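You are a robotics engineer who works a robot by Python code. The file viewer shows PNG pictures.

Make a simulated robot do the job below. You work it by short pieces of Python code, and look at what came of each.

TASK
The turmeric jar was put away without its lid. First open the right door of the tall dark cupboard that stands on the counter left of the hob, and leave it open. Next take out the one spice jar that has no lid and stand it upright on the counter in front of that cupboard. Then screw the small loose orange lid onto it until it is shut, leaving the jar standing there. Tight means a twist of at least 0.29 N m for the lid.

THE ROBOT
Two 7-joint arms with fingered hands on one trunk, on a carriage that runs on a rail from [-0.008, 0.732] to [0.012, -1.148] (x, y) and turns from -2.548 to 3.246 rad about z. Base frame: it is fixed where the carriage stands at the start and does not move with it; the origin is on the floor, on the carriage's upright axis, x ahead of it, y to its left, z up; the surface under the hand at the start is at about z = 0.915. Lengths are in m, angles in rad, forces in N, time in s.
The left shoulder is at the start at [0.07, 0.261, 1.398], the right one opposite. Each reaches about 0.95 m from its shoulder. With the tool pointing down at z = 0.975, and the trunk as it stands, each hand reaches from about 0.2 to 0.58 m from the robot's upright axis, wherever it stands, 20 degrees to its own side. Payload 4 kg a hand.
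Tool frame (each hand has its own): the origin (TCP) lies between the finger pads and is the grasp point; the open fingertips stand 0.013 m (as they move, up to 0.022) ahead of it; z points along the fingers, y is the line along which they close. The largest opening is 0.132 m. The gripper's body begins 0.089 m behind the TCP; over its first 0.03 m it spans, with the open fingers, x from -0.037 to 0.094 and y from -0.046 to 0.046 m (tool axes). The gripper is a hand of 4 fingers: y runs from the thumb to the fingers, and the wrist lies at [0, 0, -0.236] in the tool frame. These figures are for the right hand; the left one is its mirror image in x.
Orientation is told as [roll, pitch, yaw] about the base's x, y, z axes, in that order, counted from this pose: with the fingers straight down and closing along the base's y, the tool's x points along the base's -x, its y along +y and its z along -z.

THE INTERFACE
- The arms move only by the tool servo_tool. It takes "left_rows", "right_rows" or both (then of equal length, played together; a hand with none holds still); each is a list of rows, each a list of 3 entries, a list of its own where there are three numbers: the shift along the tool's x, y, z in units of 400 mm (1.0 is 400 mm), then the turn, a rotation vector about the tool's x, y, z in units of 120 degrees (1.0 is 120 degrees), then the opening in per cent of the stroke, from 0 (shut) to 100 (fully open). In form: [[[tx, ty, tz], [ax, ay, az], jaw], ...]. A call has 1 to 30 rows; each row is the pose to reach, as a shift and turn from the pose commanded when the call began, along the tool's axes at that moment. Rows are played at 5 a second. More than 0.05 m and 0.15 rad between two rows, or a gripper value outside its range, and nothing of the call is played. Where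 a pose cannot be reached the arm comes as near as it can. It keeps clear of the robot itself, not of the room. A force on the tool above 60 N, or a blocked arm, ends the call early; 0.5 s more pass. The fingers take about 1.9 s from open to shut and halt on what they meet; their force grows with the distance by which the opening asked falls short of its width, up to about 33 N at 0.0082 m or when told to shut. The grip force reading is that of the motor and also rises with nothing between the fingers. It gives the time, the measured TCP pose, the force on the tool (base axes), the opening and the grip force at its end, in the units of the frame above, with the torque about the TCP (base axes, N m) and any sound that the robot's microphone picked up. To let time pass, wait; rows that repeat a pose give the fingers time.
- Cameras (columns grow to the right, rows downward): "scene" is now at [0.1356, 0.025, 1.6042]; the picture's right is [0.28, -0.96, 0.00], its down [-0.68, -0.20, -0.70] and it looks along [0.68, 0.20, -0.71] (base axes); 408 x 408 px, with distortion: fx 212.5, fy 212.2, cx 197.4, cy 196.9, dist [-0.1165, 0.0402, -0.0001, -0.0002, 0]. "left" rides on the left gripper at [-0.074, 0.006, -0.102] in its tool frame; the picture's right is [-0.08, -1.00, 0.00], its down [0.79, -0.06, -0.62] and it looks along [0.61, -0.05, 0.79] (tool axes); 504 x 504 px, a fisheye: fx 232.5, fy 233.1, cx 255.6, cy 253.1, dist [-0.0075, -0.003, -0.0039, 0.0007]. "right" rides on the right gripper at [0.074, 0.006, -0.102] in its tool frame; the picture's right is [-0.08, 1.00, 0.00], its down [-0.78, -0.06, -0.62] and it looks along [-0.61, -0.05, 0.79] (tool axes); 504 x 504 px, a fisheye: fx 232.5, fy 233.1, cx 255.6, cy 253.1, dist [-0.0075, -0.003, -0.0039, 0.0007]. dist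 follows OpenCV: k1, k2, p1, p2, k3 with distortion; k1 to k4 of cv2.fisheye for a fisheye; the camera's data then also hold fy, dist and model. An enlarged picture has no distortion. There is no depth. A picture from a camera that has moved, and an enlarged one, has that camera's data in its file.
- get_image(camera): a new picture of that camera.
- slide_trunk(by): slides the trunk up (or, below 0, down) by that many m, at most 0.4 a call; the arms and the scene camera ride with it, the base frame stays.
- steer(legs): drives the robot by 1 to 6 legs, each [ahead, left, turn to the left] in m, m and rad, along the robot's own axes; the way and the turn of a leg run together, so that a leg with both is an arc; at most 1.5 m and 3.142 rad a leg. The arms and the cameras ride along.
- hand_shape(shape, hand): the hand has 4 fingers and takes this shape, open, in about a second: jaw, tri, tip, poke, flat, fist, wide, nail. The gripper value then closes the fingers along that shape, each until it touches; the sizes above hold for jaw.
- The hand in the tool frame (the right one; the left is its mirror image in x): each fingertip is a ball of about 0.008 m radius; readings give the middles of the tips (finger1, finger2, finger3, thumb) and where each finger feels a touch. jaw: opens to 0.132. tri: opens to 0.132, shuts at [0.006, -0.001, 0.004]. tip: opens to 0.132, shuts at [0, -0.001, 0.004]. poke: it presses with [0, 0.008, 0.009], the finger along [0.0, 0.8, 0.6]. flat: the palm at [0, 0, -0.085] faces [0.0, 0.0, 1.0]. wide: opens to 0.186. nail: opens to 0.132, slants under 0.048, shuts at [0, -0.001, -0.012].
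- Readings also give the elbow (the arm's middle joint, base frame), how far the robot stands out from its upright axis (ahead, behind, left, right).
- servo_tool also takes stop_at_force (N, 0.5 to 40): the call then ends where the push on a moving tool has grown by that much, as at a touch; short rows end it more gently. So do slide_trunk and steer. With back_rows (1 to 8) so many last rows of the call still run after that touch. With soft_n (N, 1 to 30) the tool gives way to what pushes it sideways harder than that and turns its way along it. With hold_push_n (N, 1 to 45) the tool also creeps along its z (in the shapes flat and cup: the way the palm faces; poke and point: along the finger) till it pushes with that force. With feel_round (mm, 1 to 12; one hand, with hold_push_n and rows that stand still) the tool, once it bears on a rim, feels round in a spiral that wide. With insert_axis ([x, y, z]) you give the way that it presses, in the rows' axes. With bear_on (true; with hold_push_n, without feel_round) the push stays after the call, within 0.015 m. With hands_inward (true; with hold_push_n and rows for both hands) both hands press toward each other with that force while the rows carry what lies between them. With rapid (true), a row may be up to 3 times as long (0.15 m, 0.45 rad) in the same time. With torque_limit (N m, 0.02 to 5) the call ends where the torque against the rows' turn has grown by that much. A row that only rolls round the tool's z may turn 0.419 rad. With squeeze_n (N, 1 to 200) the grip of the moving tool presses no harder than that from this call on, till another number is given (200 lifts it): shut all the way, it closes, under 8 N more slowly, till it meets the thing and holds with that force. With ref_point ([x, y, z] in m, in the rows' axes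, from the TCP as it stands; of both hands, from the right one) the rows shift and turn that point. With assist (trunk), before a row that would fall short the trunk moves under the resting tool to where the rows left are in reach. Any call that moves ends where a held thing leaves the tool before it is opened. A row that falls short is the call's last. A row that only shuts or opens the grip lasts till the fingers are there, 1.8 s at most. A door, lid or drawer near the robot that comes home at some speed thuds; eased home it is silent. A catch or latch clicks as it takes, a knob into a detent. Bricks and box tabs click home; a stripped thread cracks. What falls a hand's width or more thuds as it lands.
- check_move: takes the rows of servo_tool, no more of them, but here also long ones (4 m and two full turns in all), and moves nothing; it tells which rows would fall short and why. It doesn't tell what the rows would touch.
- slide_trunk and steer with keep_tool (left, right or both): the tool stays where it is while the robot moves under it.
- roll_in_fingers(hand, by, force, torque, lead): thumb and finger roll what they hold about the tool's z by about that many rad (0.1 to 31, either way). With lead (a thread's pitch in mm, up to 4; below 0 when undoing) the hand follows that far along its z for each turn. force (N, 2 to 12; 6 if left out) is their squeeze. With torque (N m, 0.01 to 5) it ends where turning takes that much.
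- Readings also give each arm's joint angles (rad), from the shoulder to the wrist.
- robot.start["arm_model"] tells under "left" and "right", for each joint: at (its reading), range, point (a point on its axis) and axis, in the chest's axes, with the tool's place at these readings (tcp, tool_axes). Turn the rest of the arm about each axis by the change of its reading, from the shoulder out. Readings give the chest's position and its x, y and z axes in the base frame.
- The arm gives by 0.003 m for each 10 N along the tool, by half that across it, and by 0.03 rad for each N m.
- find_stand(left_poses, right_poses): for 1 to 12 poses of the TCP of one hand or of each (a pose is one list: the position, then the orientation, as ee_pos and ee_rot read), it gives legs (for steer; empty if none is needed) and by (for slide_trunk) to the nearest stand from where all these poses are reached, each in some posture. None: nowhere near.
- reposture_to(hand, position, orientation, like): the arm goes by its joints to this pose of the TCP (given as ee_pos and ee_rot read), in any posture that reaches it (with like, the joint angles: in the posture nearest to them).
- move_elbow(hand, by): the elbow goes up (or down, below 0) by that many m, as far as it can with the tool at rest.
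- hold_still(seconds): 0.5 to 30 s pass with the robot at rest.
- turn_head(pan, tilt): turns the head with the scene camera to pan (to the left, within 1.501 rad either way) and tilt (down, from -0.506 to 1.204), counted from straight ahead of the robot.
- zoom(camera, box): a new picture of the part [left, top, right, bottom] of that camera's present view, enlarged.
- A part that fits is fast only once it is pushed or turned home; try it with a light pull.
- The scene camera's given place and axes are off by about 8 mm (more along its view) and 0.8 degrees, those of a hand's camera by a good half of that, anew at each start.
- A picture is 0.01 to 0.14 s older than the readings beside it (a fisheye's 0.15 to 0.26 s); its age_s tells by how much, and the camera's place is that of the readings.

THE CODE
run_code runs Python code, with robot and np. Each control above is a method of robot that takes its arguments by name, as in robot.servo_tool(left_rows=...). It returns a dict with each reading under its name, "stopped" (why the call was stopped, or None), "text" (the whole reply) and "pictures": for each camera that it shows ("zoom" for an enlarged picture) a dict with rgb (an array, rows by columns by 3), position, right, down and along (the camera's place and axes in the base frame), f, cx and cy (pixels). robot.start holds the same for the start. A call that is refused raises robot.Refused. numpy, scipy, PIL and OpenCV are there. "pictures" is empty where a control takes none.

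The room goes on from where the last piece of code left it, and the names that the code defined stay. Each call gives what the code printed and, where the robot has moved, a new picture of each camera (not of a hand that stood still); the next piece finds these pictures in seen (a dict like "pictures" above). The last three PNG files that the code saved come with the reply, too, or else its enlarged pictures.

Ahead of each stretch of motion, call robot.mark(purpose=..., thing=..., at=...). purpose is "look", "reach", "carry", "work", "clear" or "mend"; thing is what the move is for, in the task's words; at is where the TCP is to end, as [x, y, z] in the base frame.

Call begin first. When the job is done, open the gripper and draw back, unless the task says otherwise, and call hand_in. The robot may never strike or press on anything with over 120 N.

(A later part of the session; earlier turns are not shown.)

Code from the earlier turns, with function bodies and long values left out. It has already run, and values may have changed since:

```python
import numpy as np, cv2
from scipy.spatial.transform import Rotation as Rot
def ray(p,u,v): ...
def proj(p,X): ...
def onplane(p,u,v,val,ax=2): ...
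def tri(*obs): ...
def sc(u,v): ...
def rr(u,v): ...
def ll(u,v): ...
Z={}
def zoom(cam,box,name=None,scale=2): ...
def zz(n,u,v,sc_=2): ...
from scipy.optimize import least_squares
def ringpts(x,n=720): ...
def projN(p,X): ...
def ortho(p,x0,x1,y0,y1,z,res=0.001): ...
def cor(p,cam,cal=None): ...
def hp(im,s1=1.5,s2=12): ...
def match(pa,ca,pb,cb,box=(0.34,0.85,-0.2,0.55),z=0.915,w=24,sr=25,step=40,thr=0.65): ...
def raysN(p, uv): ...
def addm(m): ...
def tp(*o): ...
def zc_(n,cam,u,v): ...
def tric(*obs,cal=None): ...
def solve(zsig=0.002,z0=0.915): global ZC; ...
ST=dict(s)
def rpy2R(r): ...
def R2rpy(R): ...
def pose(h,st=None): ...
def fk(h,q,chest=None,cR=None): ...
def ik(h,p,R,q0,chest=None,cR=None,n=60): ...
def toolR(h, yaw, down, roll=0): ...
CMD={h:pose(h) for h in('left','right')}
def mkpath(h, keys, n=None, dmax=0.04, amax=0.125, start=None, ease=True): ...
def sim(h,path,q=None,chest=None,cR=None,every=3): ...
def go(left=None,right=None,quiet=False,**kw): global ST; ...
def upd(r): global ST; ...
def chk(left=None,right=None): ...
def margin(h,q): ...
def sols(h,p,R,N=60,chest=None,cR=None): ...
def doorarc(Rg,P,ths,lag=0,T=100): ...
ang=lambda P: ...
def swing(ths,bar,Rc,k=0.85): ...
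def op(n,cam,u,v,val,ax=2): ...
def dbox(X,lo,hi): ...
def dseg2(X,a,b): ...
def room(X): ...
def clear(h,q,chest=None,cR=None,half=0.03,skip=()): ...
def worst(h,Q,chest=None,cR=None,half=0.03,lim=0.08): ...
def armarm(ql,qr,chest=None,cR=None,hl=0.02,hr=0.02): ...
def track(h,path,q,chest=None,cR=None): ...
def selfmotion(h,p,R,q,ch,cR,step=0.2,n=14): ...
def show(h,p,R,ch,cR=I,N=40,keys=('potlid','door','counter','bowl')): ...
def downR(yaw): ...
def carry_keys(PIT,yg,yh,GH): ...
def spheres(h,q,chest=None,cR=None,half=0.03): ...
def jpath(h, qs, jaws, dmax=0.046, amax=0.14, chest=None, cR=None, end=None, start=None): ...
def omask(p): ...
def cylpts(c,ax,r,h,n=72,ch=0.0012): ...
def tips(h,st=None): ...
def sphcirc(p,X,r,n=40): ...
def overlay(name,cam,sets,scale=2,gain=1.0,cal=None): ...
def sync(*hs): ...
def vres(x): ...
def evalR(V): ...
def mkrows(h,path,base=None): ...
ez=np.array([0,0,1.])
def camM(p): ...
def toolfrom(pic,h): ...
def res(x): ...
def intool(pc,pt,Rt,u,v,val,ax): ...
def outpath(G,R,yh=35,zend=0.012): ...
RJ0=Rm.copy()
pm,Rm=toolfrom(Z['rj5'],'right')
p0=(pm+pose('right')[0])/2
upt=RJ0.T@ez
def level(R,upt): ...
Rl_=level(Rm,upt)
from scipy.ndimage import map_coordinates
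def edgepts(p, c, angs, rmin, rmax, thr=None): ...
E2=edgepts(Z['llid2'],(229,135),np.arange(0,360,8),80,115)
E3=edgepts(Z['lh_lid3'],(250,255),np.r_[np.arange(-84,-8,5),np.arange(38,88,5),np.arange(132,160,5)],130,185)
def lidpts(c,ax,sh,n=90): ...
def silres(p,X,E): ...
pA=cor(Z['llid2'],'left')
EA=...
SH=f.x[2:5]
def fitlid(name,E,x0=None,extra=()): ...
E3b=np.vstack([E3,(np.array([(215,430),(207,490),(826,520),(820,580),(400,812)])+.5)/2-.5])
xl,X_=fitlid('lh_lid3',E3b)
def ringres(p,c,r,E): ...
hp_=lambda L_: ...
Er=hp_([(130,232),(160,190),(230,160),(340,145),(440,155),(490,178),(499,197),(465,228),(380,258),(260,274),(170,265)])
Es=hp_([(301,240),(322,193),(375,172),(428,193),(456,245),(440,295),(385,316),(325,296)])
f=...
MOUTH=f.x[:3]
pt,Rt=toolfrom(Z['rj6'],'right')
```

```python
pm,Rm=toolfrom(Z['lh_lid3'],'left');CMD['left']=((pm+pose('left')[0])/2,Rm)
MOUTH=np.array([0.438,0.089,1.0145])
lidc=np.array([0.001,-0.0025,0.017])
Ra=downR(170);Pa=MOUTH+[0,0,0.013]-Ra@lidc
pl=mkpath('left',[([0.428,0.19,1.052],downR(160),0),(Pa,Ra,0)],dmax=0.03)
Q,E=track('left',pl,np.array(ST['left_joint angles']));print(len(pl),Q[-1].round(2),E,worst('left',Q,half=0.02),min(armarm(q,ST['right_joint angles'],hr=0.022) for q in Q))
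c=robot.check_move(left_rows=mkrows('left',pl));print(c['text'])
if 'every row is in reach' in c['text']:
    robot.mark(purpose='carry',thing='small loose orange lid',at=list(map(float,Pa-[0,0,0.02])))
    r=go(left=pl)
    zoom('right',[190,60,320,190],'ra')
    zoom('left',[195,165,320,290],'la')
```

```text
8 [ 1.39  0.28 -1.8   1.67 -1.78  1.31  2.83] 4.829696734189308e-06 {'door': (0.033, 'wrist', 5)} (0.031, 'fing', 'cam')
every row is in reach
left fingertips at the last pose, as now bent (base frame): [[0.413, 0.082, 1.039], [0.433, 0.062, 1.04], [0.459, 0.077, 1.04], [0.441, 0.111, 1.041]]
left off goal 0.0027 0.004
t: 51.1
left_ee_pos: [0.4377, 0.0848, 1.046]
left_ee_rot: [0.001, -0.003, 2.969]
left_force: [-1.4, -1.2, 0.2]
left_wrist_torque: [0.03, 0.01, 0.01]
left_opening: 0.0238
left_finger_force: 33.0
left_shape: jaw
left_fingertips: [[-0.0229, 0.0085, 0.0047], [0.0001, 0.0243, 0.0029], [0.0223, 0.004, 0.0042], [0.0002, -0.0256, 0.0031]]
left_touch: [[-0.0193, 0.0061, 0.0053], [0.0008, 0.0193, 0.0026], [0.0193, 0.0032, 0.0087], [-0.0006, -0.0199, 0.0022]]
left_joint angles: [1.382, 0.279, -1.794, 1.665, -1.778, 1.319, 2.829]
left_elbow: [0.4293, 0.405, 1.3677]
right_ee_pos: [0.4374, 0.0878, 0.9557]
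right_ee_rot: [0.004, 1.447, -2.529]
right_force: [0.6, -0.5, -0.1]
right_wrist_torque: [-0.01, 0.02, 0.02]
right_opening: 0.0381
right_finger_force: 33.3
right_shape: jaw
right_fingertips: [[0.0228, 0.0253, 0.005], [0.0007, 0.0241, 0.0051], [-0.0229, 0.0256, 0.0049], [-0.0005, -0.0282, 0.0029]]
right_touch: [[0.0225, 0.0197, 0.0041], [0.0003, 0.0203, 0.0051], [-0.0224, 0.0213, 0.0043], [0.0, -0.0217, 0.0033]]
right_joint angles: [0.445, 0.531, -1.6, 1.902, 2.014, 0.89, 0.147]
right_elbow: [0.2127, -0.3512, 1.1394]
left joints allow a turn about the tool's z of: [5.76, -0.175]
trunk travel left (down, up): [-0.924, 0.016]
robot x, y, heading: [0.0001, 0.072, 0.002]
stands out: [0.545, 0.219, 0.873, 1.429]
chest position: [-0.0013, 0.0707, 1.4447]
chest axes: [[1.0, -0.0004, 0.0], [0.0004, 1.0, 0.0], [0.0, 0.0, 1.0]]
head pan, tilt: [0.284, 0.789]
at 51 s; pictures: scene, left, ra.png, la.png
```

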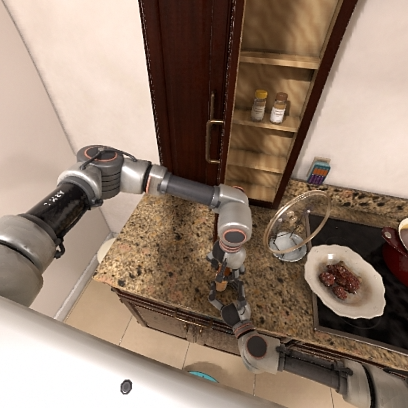

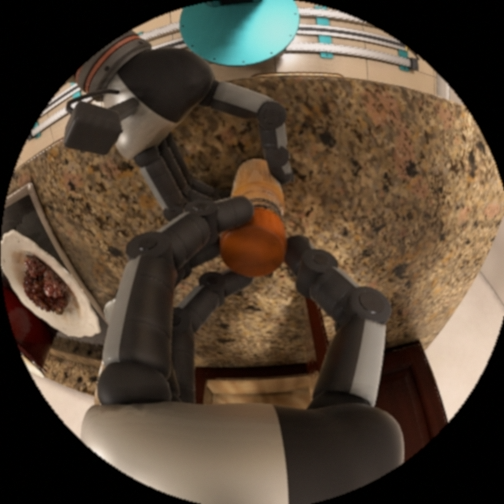

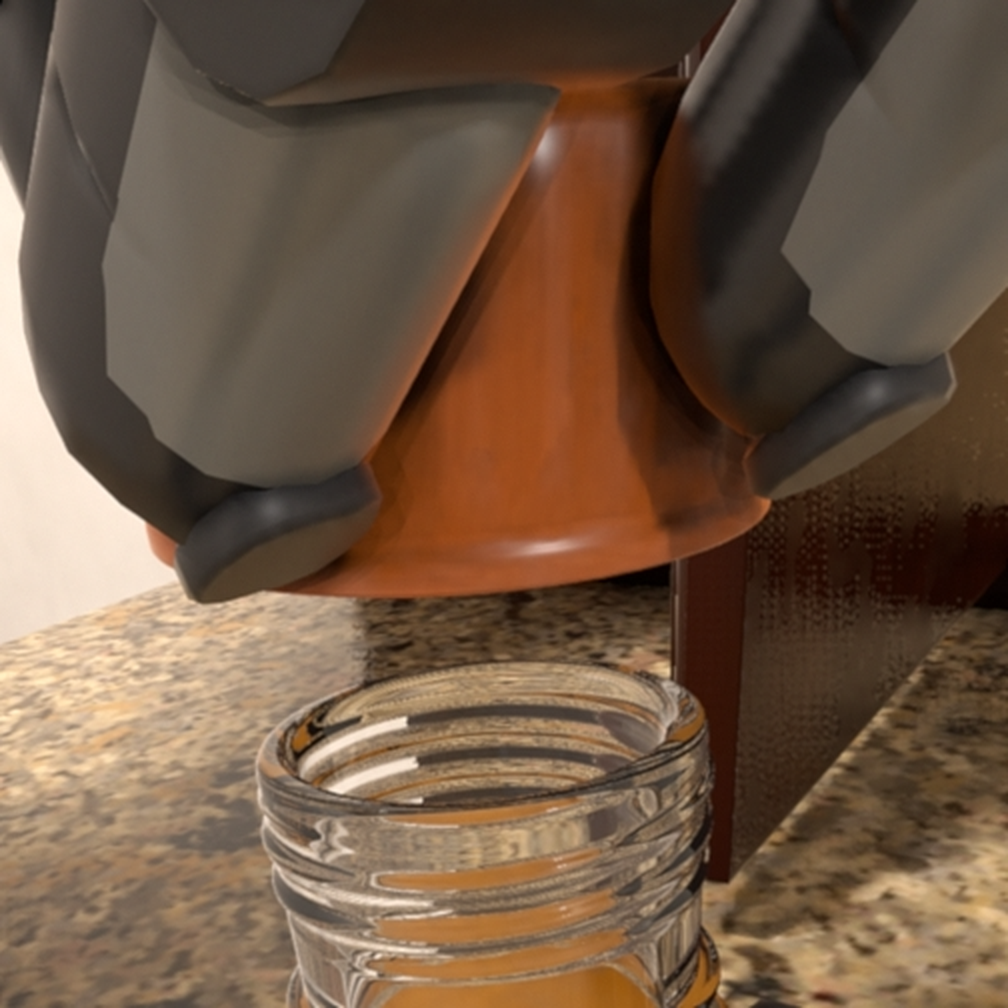

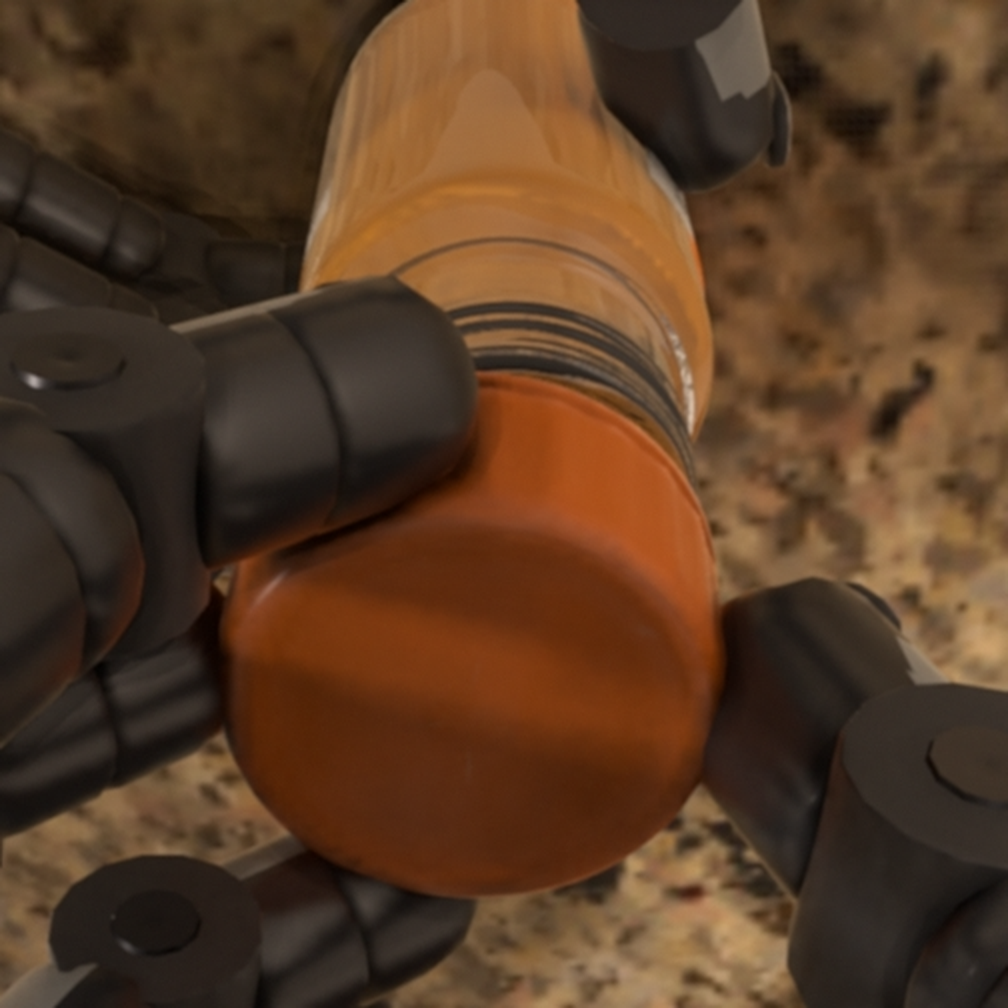

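```python
zoom('scene',[205,248,245,288],'sa')
pR=cor(Z['ra'],'right');pL=cor(Z['la'],'left');ptL,RtL=toolfrom(Z['la'],'left')
ELr=hp_([(146,528),(152,550),(170,568),(280,591),(350,597),(420,598),(500,594),(580,585),(660,568),(720,546),(760,520),(770,503)])
ELl=np.vstack([edgepts(Z['la'],(236,318),np.r_[np.arange(-84,-8,5),np.arange(38,88,5),np.arange(132,160,5)],105,150),hp_([(222,630),(724,660),(380,880)])])
EMr=hp_([(256,765),(290,715),(380,680),(500,661),(600,663),(670,682),(708,720)])
jb_l=hp_([(304,275),(320,190),(336,110),(711,335),(698,245)])
jb_r=hp_([(147,510),(168,620),(205,750),(238,870),(531,480),(526,620),(516,760),(503,870)]);pR6=cor(Z['rj6'],'right')
def lineres(p,c,r,E):
    out=[]
    for u,v in E:
        o,d=ray(p,u,v);nn=np.cross(d,ez);nn/=np.linalg.norm(nn);out.append(abs((c-o)@nn)-r)
    return np.array(out)*1000
def torus(c,R,rho=0.0012,n=120):
    t=np.linspace(0,2*np.pi,n,endpoint=False);ring=np.stack([np.cos(t),np.sin(t),0*t],1)
    return np.vstack([c+(R-rho+rho*np.cos(a))*ring+(rho*np.sin(a)-rho)*ez for a in(0,0.5,1,1.57)]+[c+R*ring-0.008*ez])
def shift(p,d): q=dict(p);q['position']=p['position']+d;return q
def model(x):
    c=MOUTH+x[0:3]*1e-3;l=MOUTH+[0,0,0.013]+x[3:6]*1e-3;ax=np.array([x[6]*.02,x[7]*.02,1]);d=x[8:11]*1e-3
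    return c,l,ax,d,0.0162+x[11]*1e-3,0.021+x[12]*1e-3,SH+x[13:16]*1e-3
def res(y):
    x=y-100;c,l,ax,d,mr,jr,sh=model(x);X=lidpts(l,ax,sh)
    return np.r_[silres(shift(pR,d),X,ELr)/0.1,silres(pL,X,ELl)/0.25,silres(shift(pR,d),torus(c,mr),EMr)/0.1,
      lineres(pL,c,jr,jb_l)/0.3,lineres(shift(pR6,d),c,jr,jb_r)/0.4,0.5*ringres(cor(Z['sj5'],'scene'),c-0.0005*ez,mr,Es)/1.5,
      x[8:11]/1.2,x[11]/0.6,x[12]/0.5,x[13:16]/[0.3,0.3,0.8]]
f=least_squares(res,np.full(16,100.),diff_step=3e-4,loss='soft_l1');x=f.x-100
c,l,ax,d,mr,jr,sh=model(x);sd=np.sqrt(np.diag(np.linalg.inv(f.jac.T@f.jac)))
print('mouth',c,'lid',l,'lid-mouth mm',(l-c)*1000,'tilt',np.degrees(ax[:2]),'d',d,mr,jr,sh,'rms',np.sqrt(np.mean(f.fun**2)));print(sd)
print('in tool',RtL.T@(l-ptL),np.degrees(RtL.T@ax))
overlay('ra','right',[(projN(shift(pR,d),lidpts(l,ax,sh)),(0,255,0)),(projN(shift(pR,d),torus(c,mr)[:480]),(0,255,255))])
overlay('la','left',[(projN(pL,lidpts(l,ax,sh)),(0,255,0)),(projN(pL,cylpts(c-0.1*ez,ez,jr,0.072)),(0,255,255))],gain=1.4)
```

```text
mouth [0.4426 0.0911 1.0141] lid [0.4397 0.0891 1.0282] lid-mouth mm [-2.9224 -2.0484 14.0855] tilt [-0.3425 -2.6456] d [0.003  0.0004 0.0012] 0.016971223471604145 0.021814529080388795 [0.0194 0.0192 0.0182] rms 1.146472322464379
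[0.8589 0.1679 1.3338 0.7455 0.1258 1.2274 0.353  0.3757 0.5089 0.7718
 1.0951 0.2365 0.2859 0.2162 0.2142 0.5183]
in tool [ 0.0007 -0.0028  0.017 ] [ -0.1006   2.7488 -57.2919]
at 51 s; pictures: sa.png, ra.png, la.png
```

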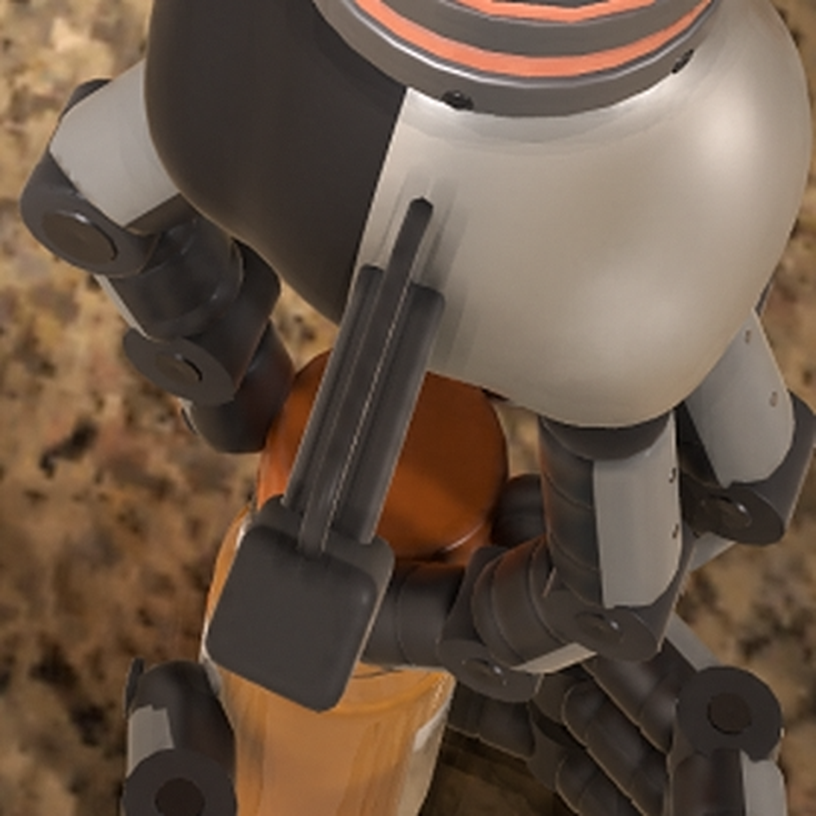

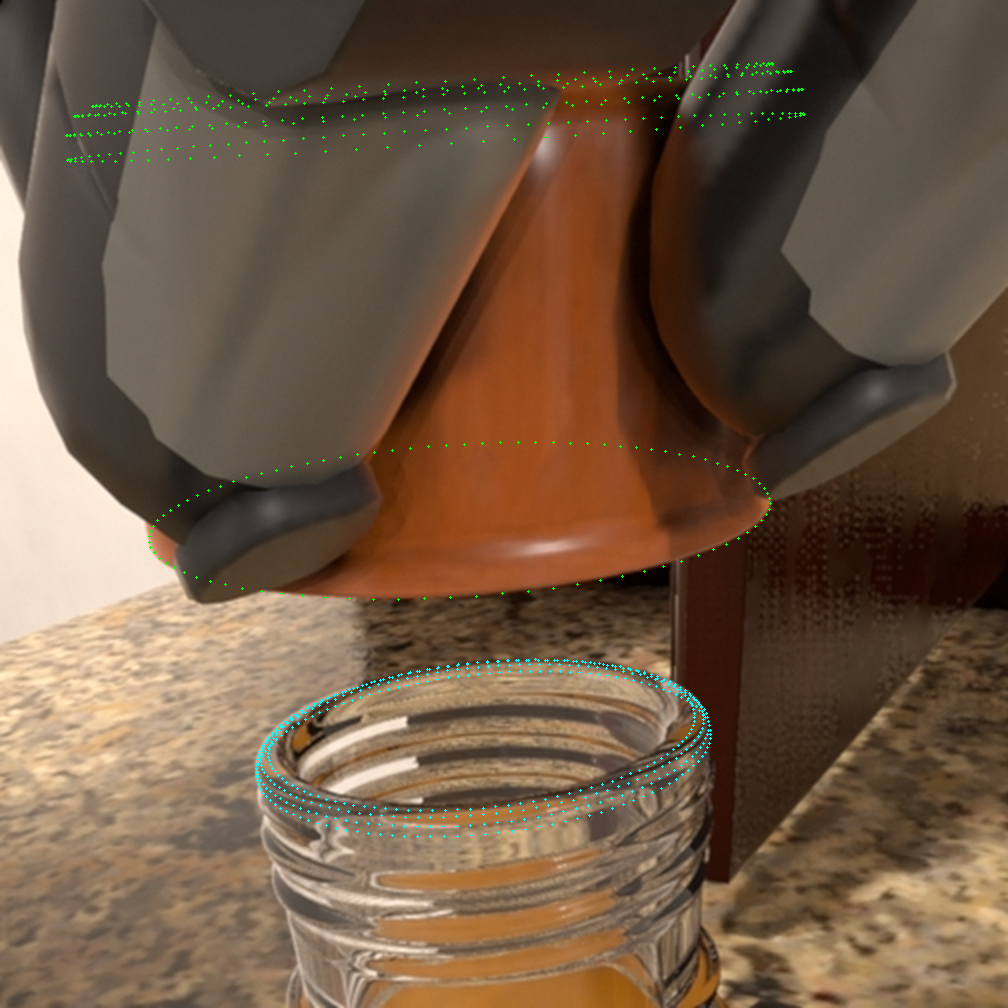

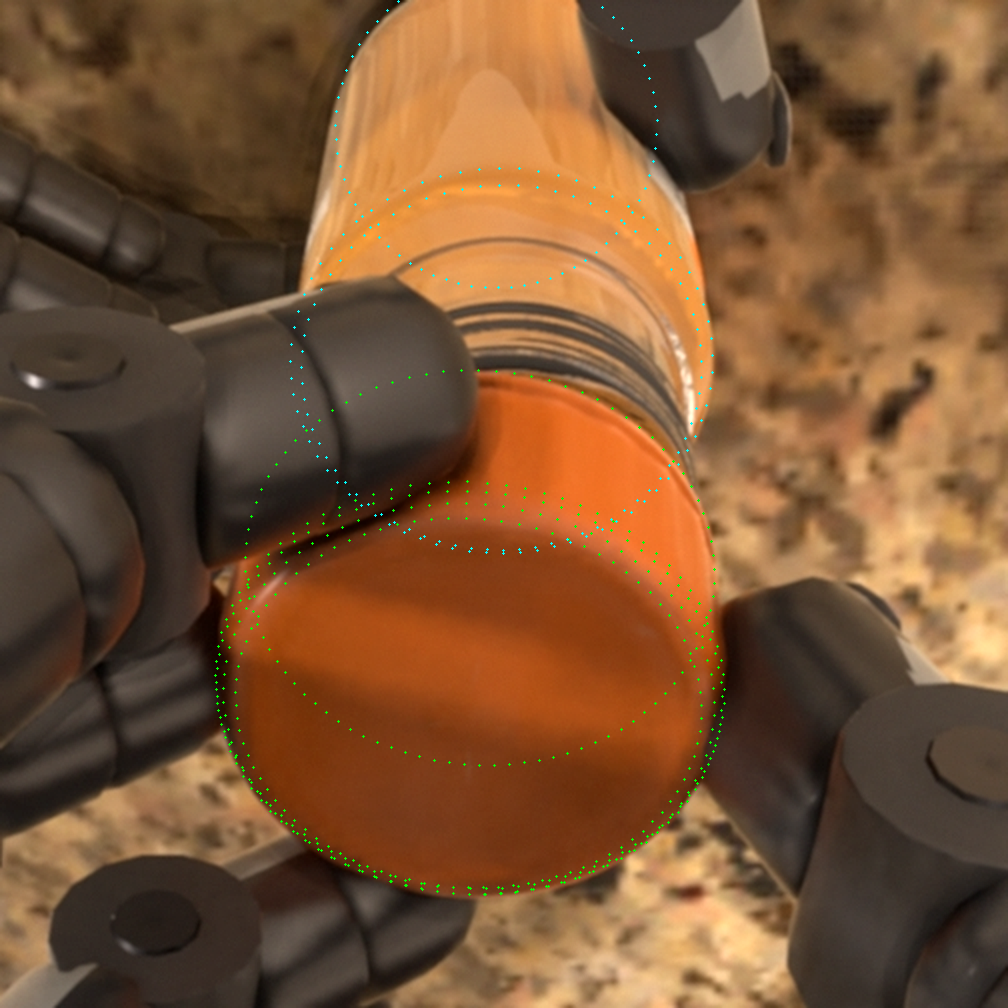

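```python
lid_t=RtL.T@(l-ptL);ax_t=RtL.T@ax/np.linalg.norm(ax);MOUTH2=c.copy();XF=x.copy()
CMD['left']=(ptL,RtL)
R1=level(RtL,ax_t);P1=MOUTH2+[0,0,0.003]-R1@lid_t
pl=mkpath('left',[(P1,R1,0)],n=3)
r=go(left=pl,quiet=True);print({k:r.get(k) for k in('stopped','left_ee_pos','left_ee_rot','left_force','right_force','left_joint angles')},P1)
zoom('right',[190,60,320,190],'rb');zoom('left',[195,165,320,290],'lb')
pR2=shift(cor(Z['rb'],'right'),d);pL2=cor(Z['lb'],'left');pt2,Rt2=toolfrom(Z['lb'],'left');print(pt2,pt2+Rt2@lid_t-MOUTH2,Rt2@ax_t)
overlay('rb','right',[(projN(pR2,lidpts(MOUTH2+[0,0,0.003],ez,sh)[:90]),(0,255,0)),(projN(pR2,torus(c,mr)[:120]),(0,255,255))])
overlay('lb','left',[(projN(pL2,lidpts(pt2+Rt2@lid_t,Rt2@ax_t,sh)[:180]),(0,255,0)),(projN(pL2,cylpts(c-0.1*ez,ez,jr,0.072)),(0,255,255))],gain=1.4)
```

```text
left off goal 0.0035 0.003
{'stopped': None, 'left_ee_pos': [0.4391, 0.0871, 1.0334], 'left_ee_rot': [0.048, 0.001, 2.966], 'left_force': [0.4, -0.3, -0.9], 'right_force': [1.1, -0.3, -0.6], 'left_joint angles': [1.354, 0.316, -1.791, 1.665, -1.794, 1.265, 2.798]} [0.4416 0.0893 1.0342]
[0.4414 0.0892 1.0321] [-0.0002 -0.0002  0.0009] [-0.0036  0.0031  1.    ]
at 52 s; pictures: scene, left, rb.png, lb.png
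```

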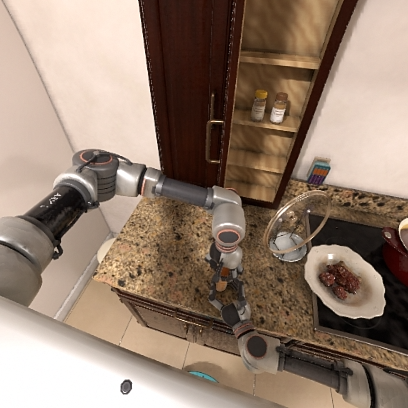

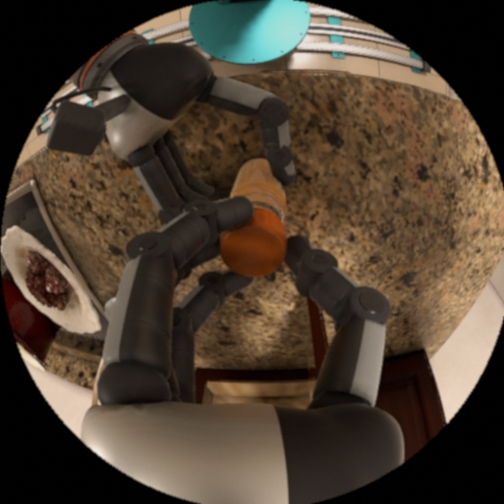

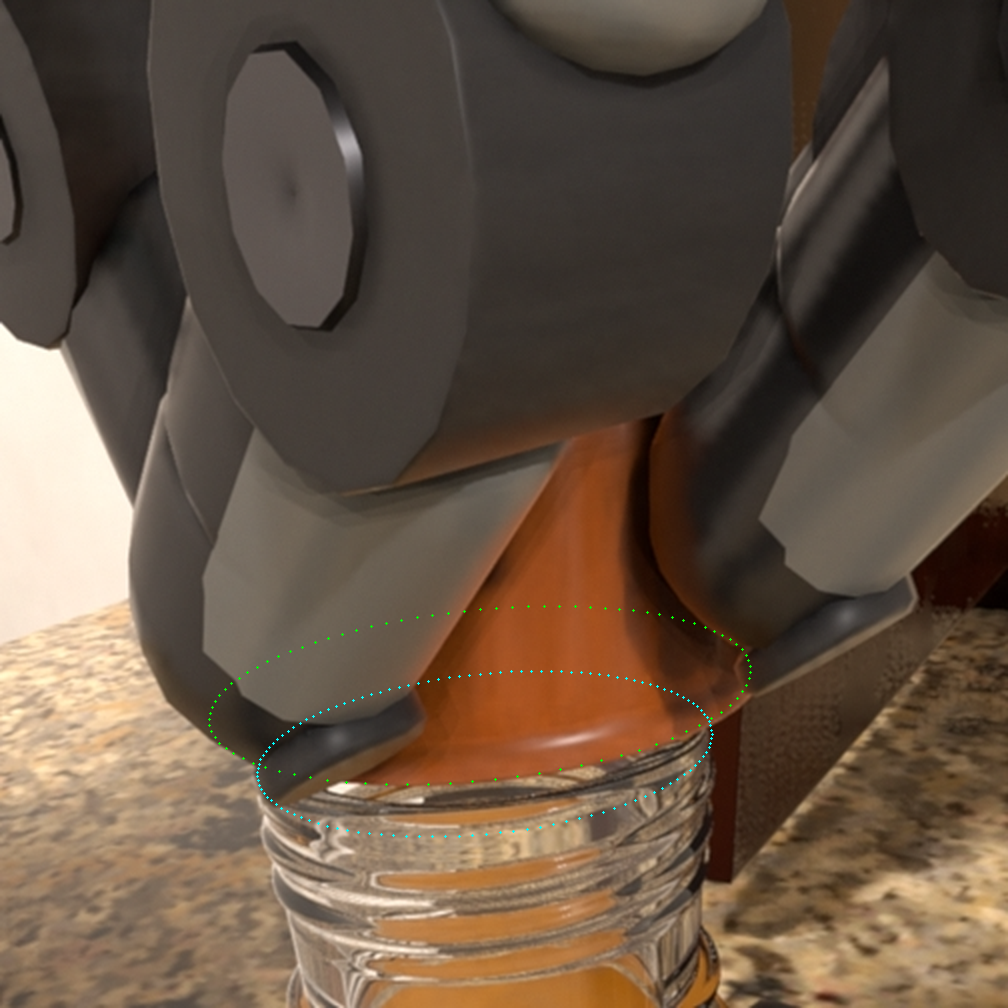

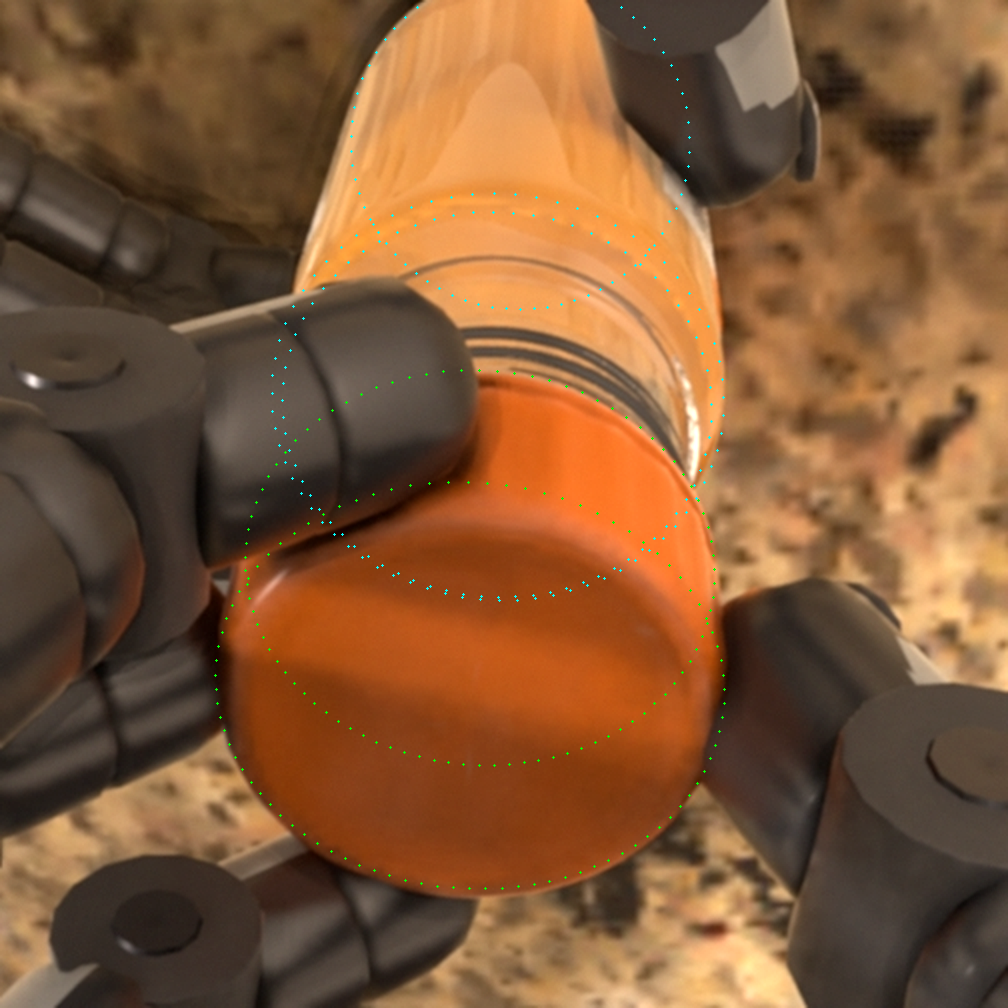

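```python
robot.mark(purpose='carry',thing='small loose orange lid',at=list(map(float,P1-[0,0,0.015])))
r=go(left=[(P1-[0,0,dd],R1,0) for dd in np.arange(0.002,0.0201,0.002)],stop_at_force=3)
def look2(n):
    zoom('right',[190,90,320,220],'r'+n);zoom('left',[195,165,320,290],'l'+n)
    pR2=shift(cor(Z['r'+n],'right'),d);pt2,Rt2=toolfrom(Z['l'+n],'left');L_=pt2+Rt2@lid_t
    print('tcp',pt2,'lid-mouth',L_-MOUTH2,'axis',Rt2@ax_t)
    overlay('r'+n,'right',[(projN(pR2,lidpts(np.r_[MOUTH2[:2],L_[2]],ez,sh)[:180]),(0,255,0))])
    return pt2,Rt2
pt2,Rt2=look2('c')
```

```text
left off goal 0.0161 0.004
t: 53.4
left_ee_pos: [0.4395, 0.0877, 1.0301]
left_ee_rot: [0.046, 0.001, 2.966]
left_force: [-0.5, -0.5, 0.2]
left_wrist_torque: [0.02, -0.01, 0.0]
left_opening: 0.0239
left_finger_force: 33.0
left_shape: jaw
left_fingertips: [[-0.0229, 0.0085, 0.0047], [-0.0002, 0.0232, 0.0037], [0.0223, 0.004, 0.0042], [0.0002, -0.0256, 0.0031]]
left_touch: [[-0.0191, 0.0054, 0.0048], [0.0009, 0.0188, 0.0026], [0.02, 0.0033, 0.0094], [-0.0007, -0.02, 0.0022]]
left_joint angles: [1.351, 0.316, -1.791, 1.662, -1.798, 1.264, 2.796]
left_elbow: [0.425, 0.4173, 1.3571]
right_ee_pos: [0.4373, 0.088, 0.9557]
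right_ee_rot: [0.002, 1.447, -2.53]
right_force: [0.7, 0.3, -0.3]
right_wrist_torque: [-0.04, 0.02, 0.04]
right_opening: 0.0381
right_finger_force: 32.7
right_shape: jaw
right_fingertips: [[0.0228, 0.0253, 0.005], [0.0007, 0.0241, 0.0051], [-0.0229, 0.0256, 0.0049], [-0.0005, -0.0282, 0.0029]]
right_touch: [[0.0227, 0.02, 0.0041], [0.0001, 0.0199, 0.004], [-0.0229, 0.0218, 0.0042], [-0.0002, -0.0227, 0.0043]]
right_joint angles: [0.445, 0.531, -1.6, 1.902, 2.014, 0.89, 0.147]
right_elbow: [0.2127, -0.3512, 1.1394]
left joints allow a turn about the tool's z of: [5.76, -0.175]
trunk travel left (down, up): [-0.922, 0.018]
robot x, y, heading: [0.0001, 0.072, 0.002]
stands out: [0.55, 0.218, 0.873, 1.429]
chest position: [-0.0014, 0.0707, 1.4446]
chest axes: [[1.0, -0.0004, 0.0001], [0.0004, 1.0, 0.0], [-0.0001, 0.0, 1.0]]
head pan, tilt: [0.284, 0.789]
stopped in row 4 (left hand): the force on the tool changed by as much as was asked; the commanded pose now lies on the row's line, as far along as the tool got
tcp [0.441  0.0906 1.0308] lid-mouth [-0.0006  0.0013 -0.0005] axis [-0.002   0.0022  1.    ]
at 53 s; pictures: scene, lc.png, rc.png
```

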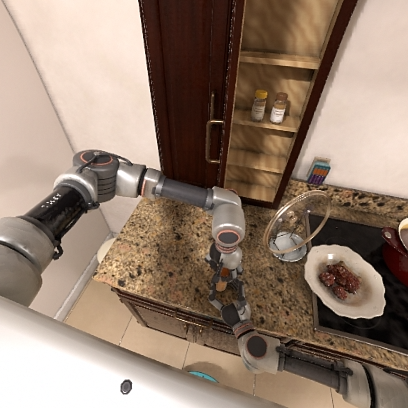

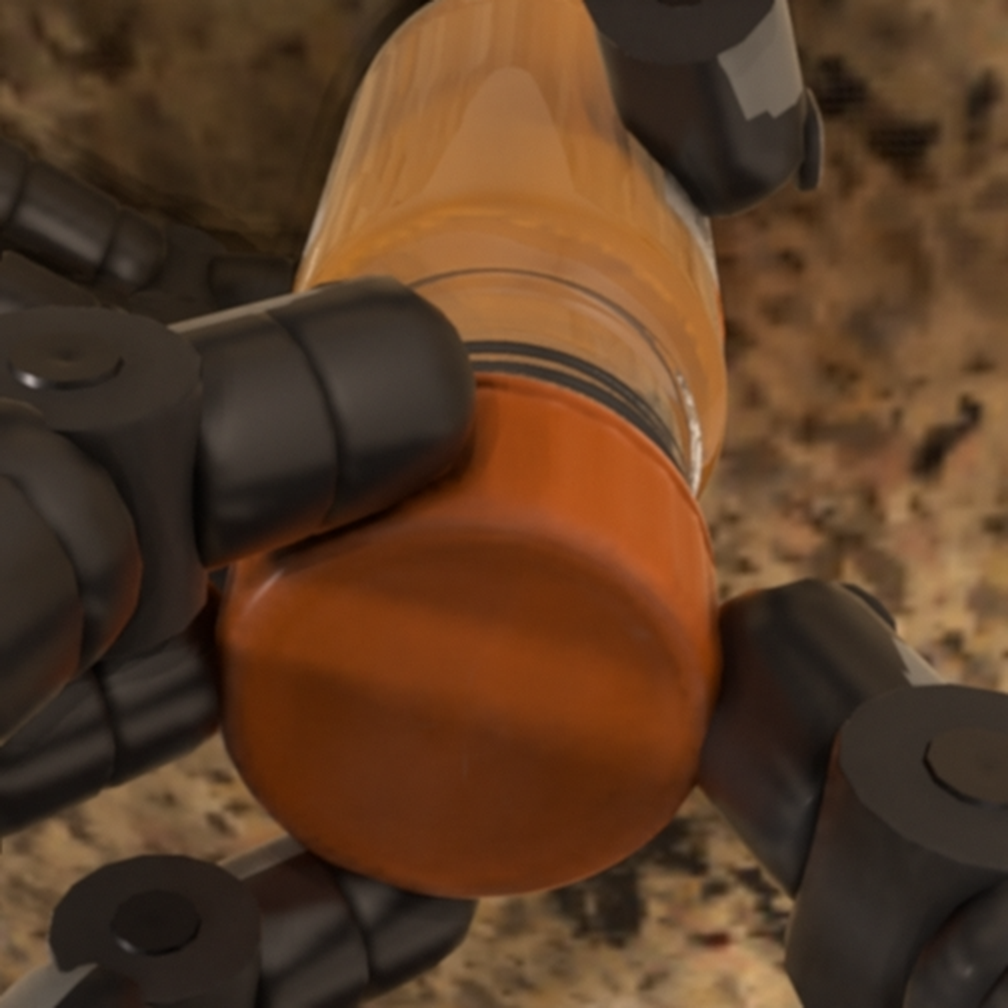

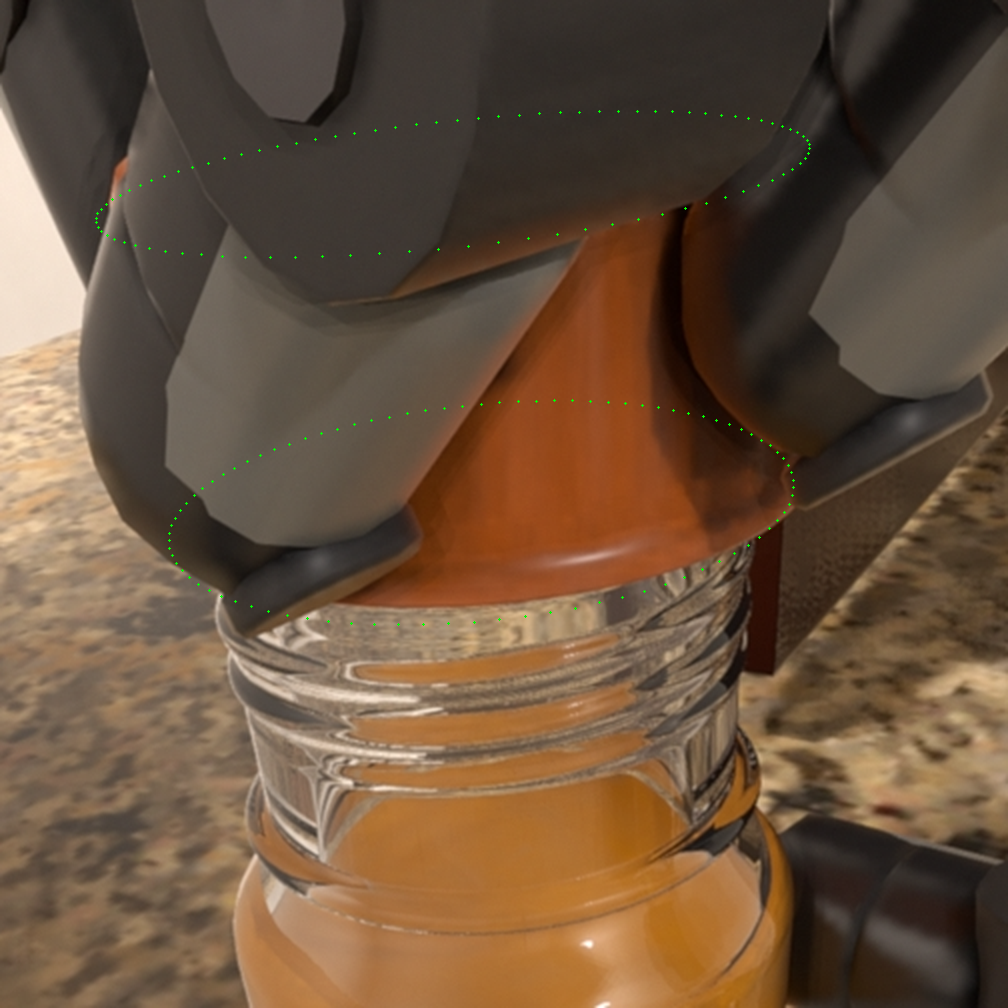

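```python
zoom('right',[268,125,312,169],'rc1');zoom('right',[196,130,240,174],'rc2');zoom('scene',[213,258,243,288],'sc')
```

```text
at 53 s; pictures: rc1.png, rc2.png, sc.png
```

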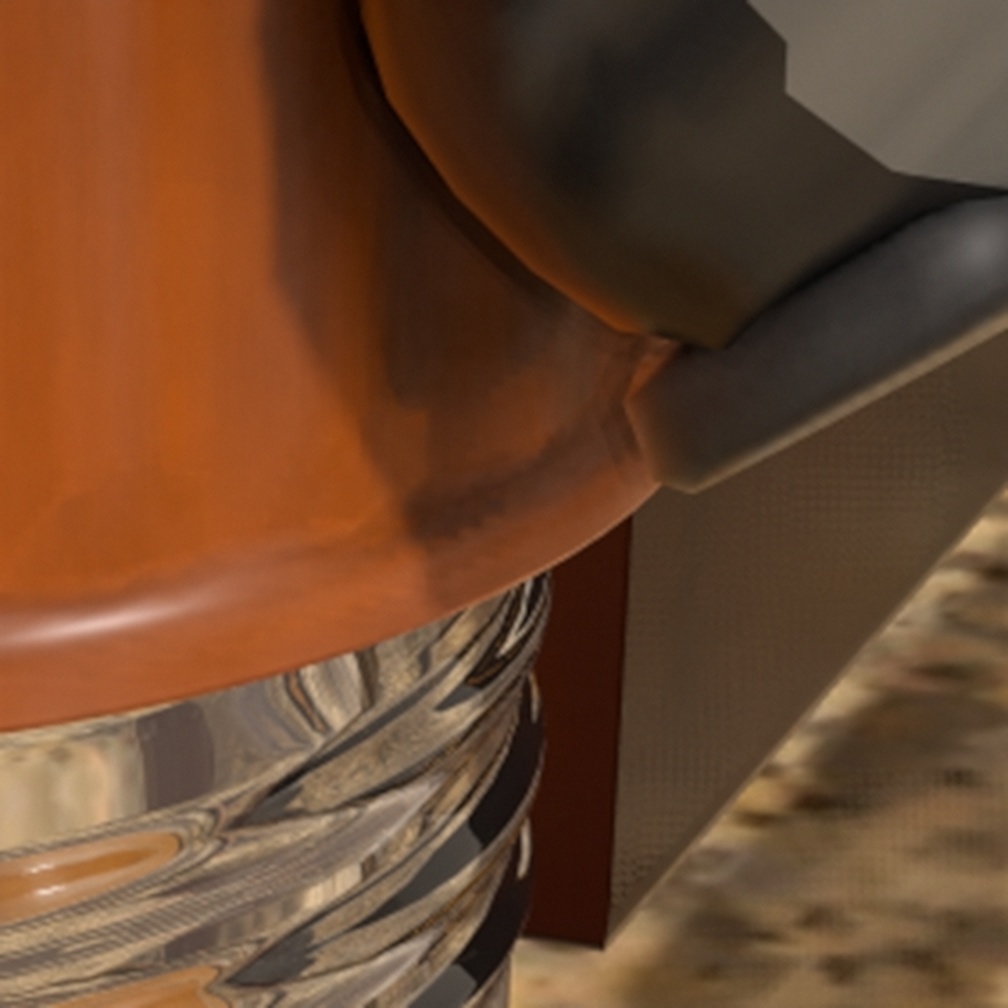

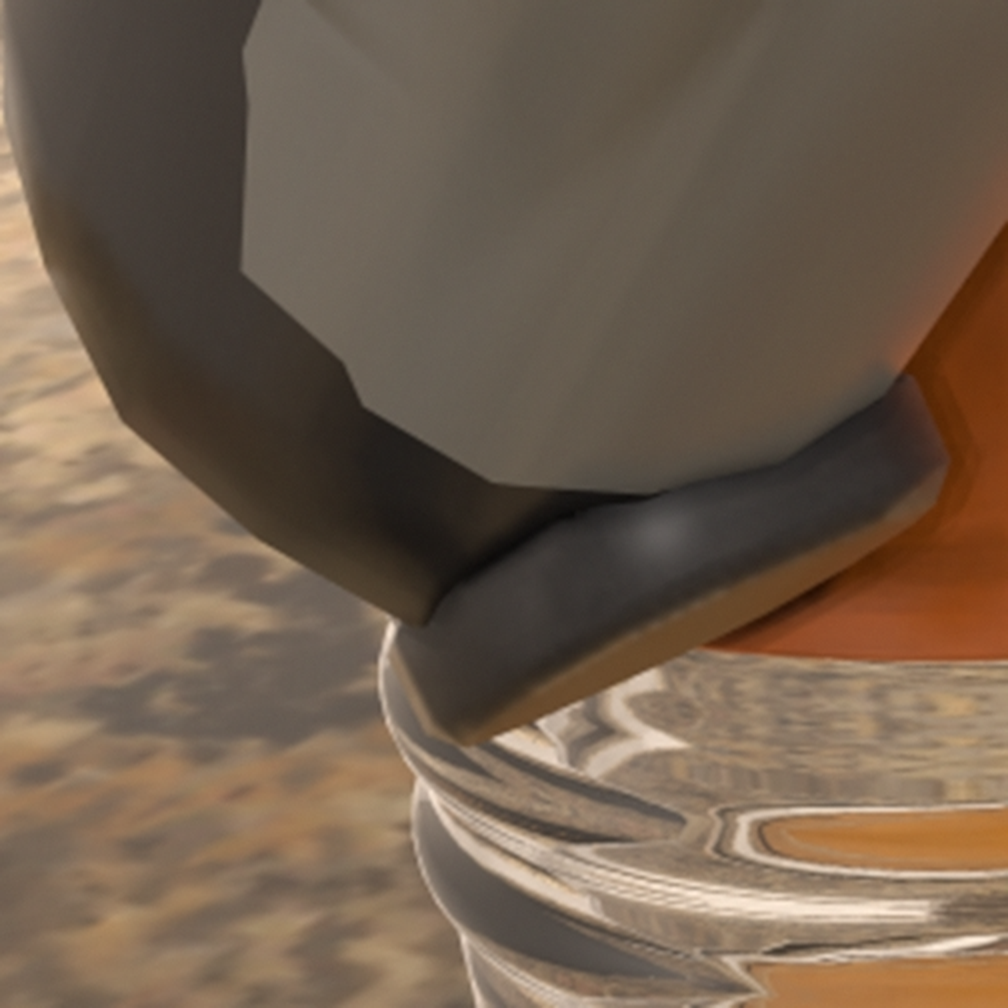

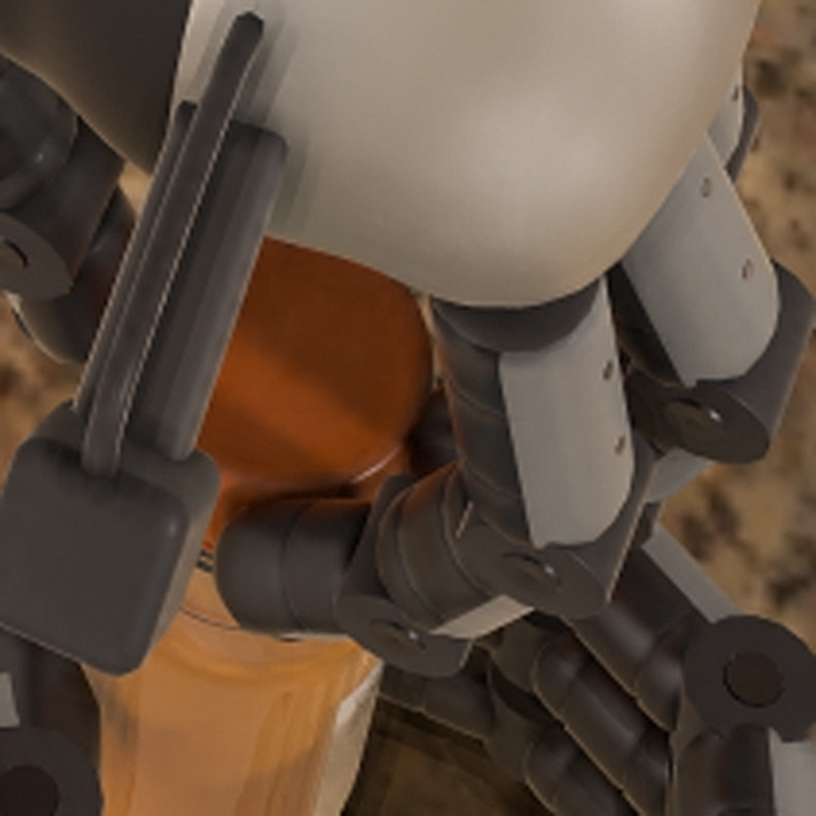

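```python
CMD['left']=(np.array([0.4414,0.0895,1.031]),R1)
pp=CMD['left'][0]
robot.mark(purpose='work',thing='small loose orange lid',at=list(map(float,pp-[0,0,0.012])))
r=go(left=[(pp,R1,0)]*3,hold_push_n=8,feel_round=2.5,insert_axis=list(map(float,-ax_t)))
pt2,Rt2=look2('d')
```

```text
left off goal 0.0124 0.016
t: 56.8
left_ee_pos: [0.4394, 0.089, 1.0188]
left_ee_rot: [0.04, 0.012, 2.969]
left_force: [-0.3, 0.4, 1.1]
left_mean force: [-0.47, 0.6, 4.08]
left_wrist_torque: [0.02, 0.02, 0.0]
left_opening: 0.0242
left_finger_force: 33.0
left_shape: jaw
left_fingertips: [[-0.0229, 0.0085, 0.0047], [-0.0002, 0.0232, 0.0037], [0.0223, 0.004, 0.0042], [0.0002, -0.0256, 0.0031]]
left_touch: [[-0.0182, 0.0059, 0.0048], [0.0008, 0.0187, 0.0024], [0.0191, 0.002, 0.0098], [-0.0012, -0.0202, 0.0028]]
left_joint angles: [1.335, 0.307, -1.801, 1.655, -1.827, 1.255, 2.805]
left_elbow: [0.4196, 0.4171, 1.3531]
right_ee_pos: [0.4373, 0.0878, 0.9557]
right_ee_rot: [-0.008, 1.445, -2.541]
right_force: [0.4, -1.3, -0.1]
right_mean force: [0.44, -0.25, -0.36]
right_wrist_torque: [0.04, 0.03, 0.0]
right_opening: 0.0381
right_finger_force: 32.4
right_shape: jaw
right_fingertips: [[0.0228, 0.0253, 0.005], [0.0007, 0.0241, 0.0051], [-0.0229, 0.0256, 0.0049], [-0.0005, -0.0282, 0.0029]]
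right_touch: [[0.0229, 0.0191, 0.0042], [0.0002, 0.0202, 0.0035], [-0.023, 0.0215, 0.0045], [0.0001, -0.0222, 0.0037]]
right_joint angles: [0.445, 0.531, -1.6, 1.902, 2.014, 0.89, 0.148]
right_elbow: [0.2127, -0.3512, 1.1394]
left joints allow a turn about the tool's z of: [5.76, -0.175]
the left tool went since the first touch: [-0.0004, 0.0005, -0.011]
trunk travel left (down, up): [-0.922, 0.018]
robot x, y, heading: [0.0001, 0.072, 0.002]
stands out: [0.546, 0.218, 0.873, 1.429]
chest position: [-0.0012, 0.0708, 1.4446]
chest axes: [[1.0, -0.0004, 0.0], [0.0004, 1.0, 0.0], [0.0, 0.0, 1.0]]
head pan, tilt: [0.284, 0.789]
stopped in row 3 (left hand): it sank and bears again, or is held from two sides; the commanded pose is now the measured one
tcp [0.4393 0.0906 1.0175] lid-mouth [-0.0021  0.0013 -0.0137] axis [-0.0149 -0.0035  0.9999]
at 57 s; pictures: scene, left, ld.png, rd.png
```

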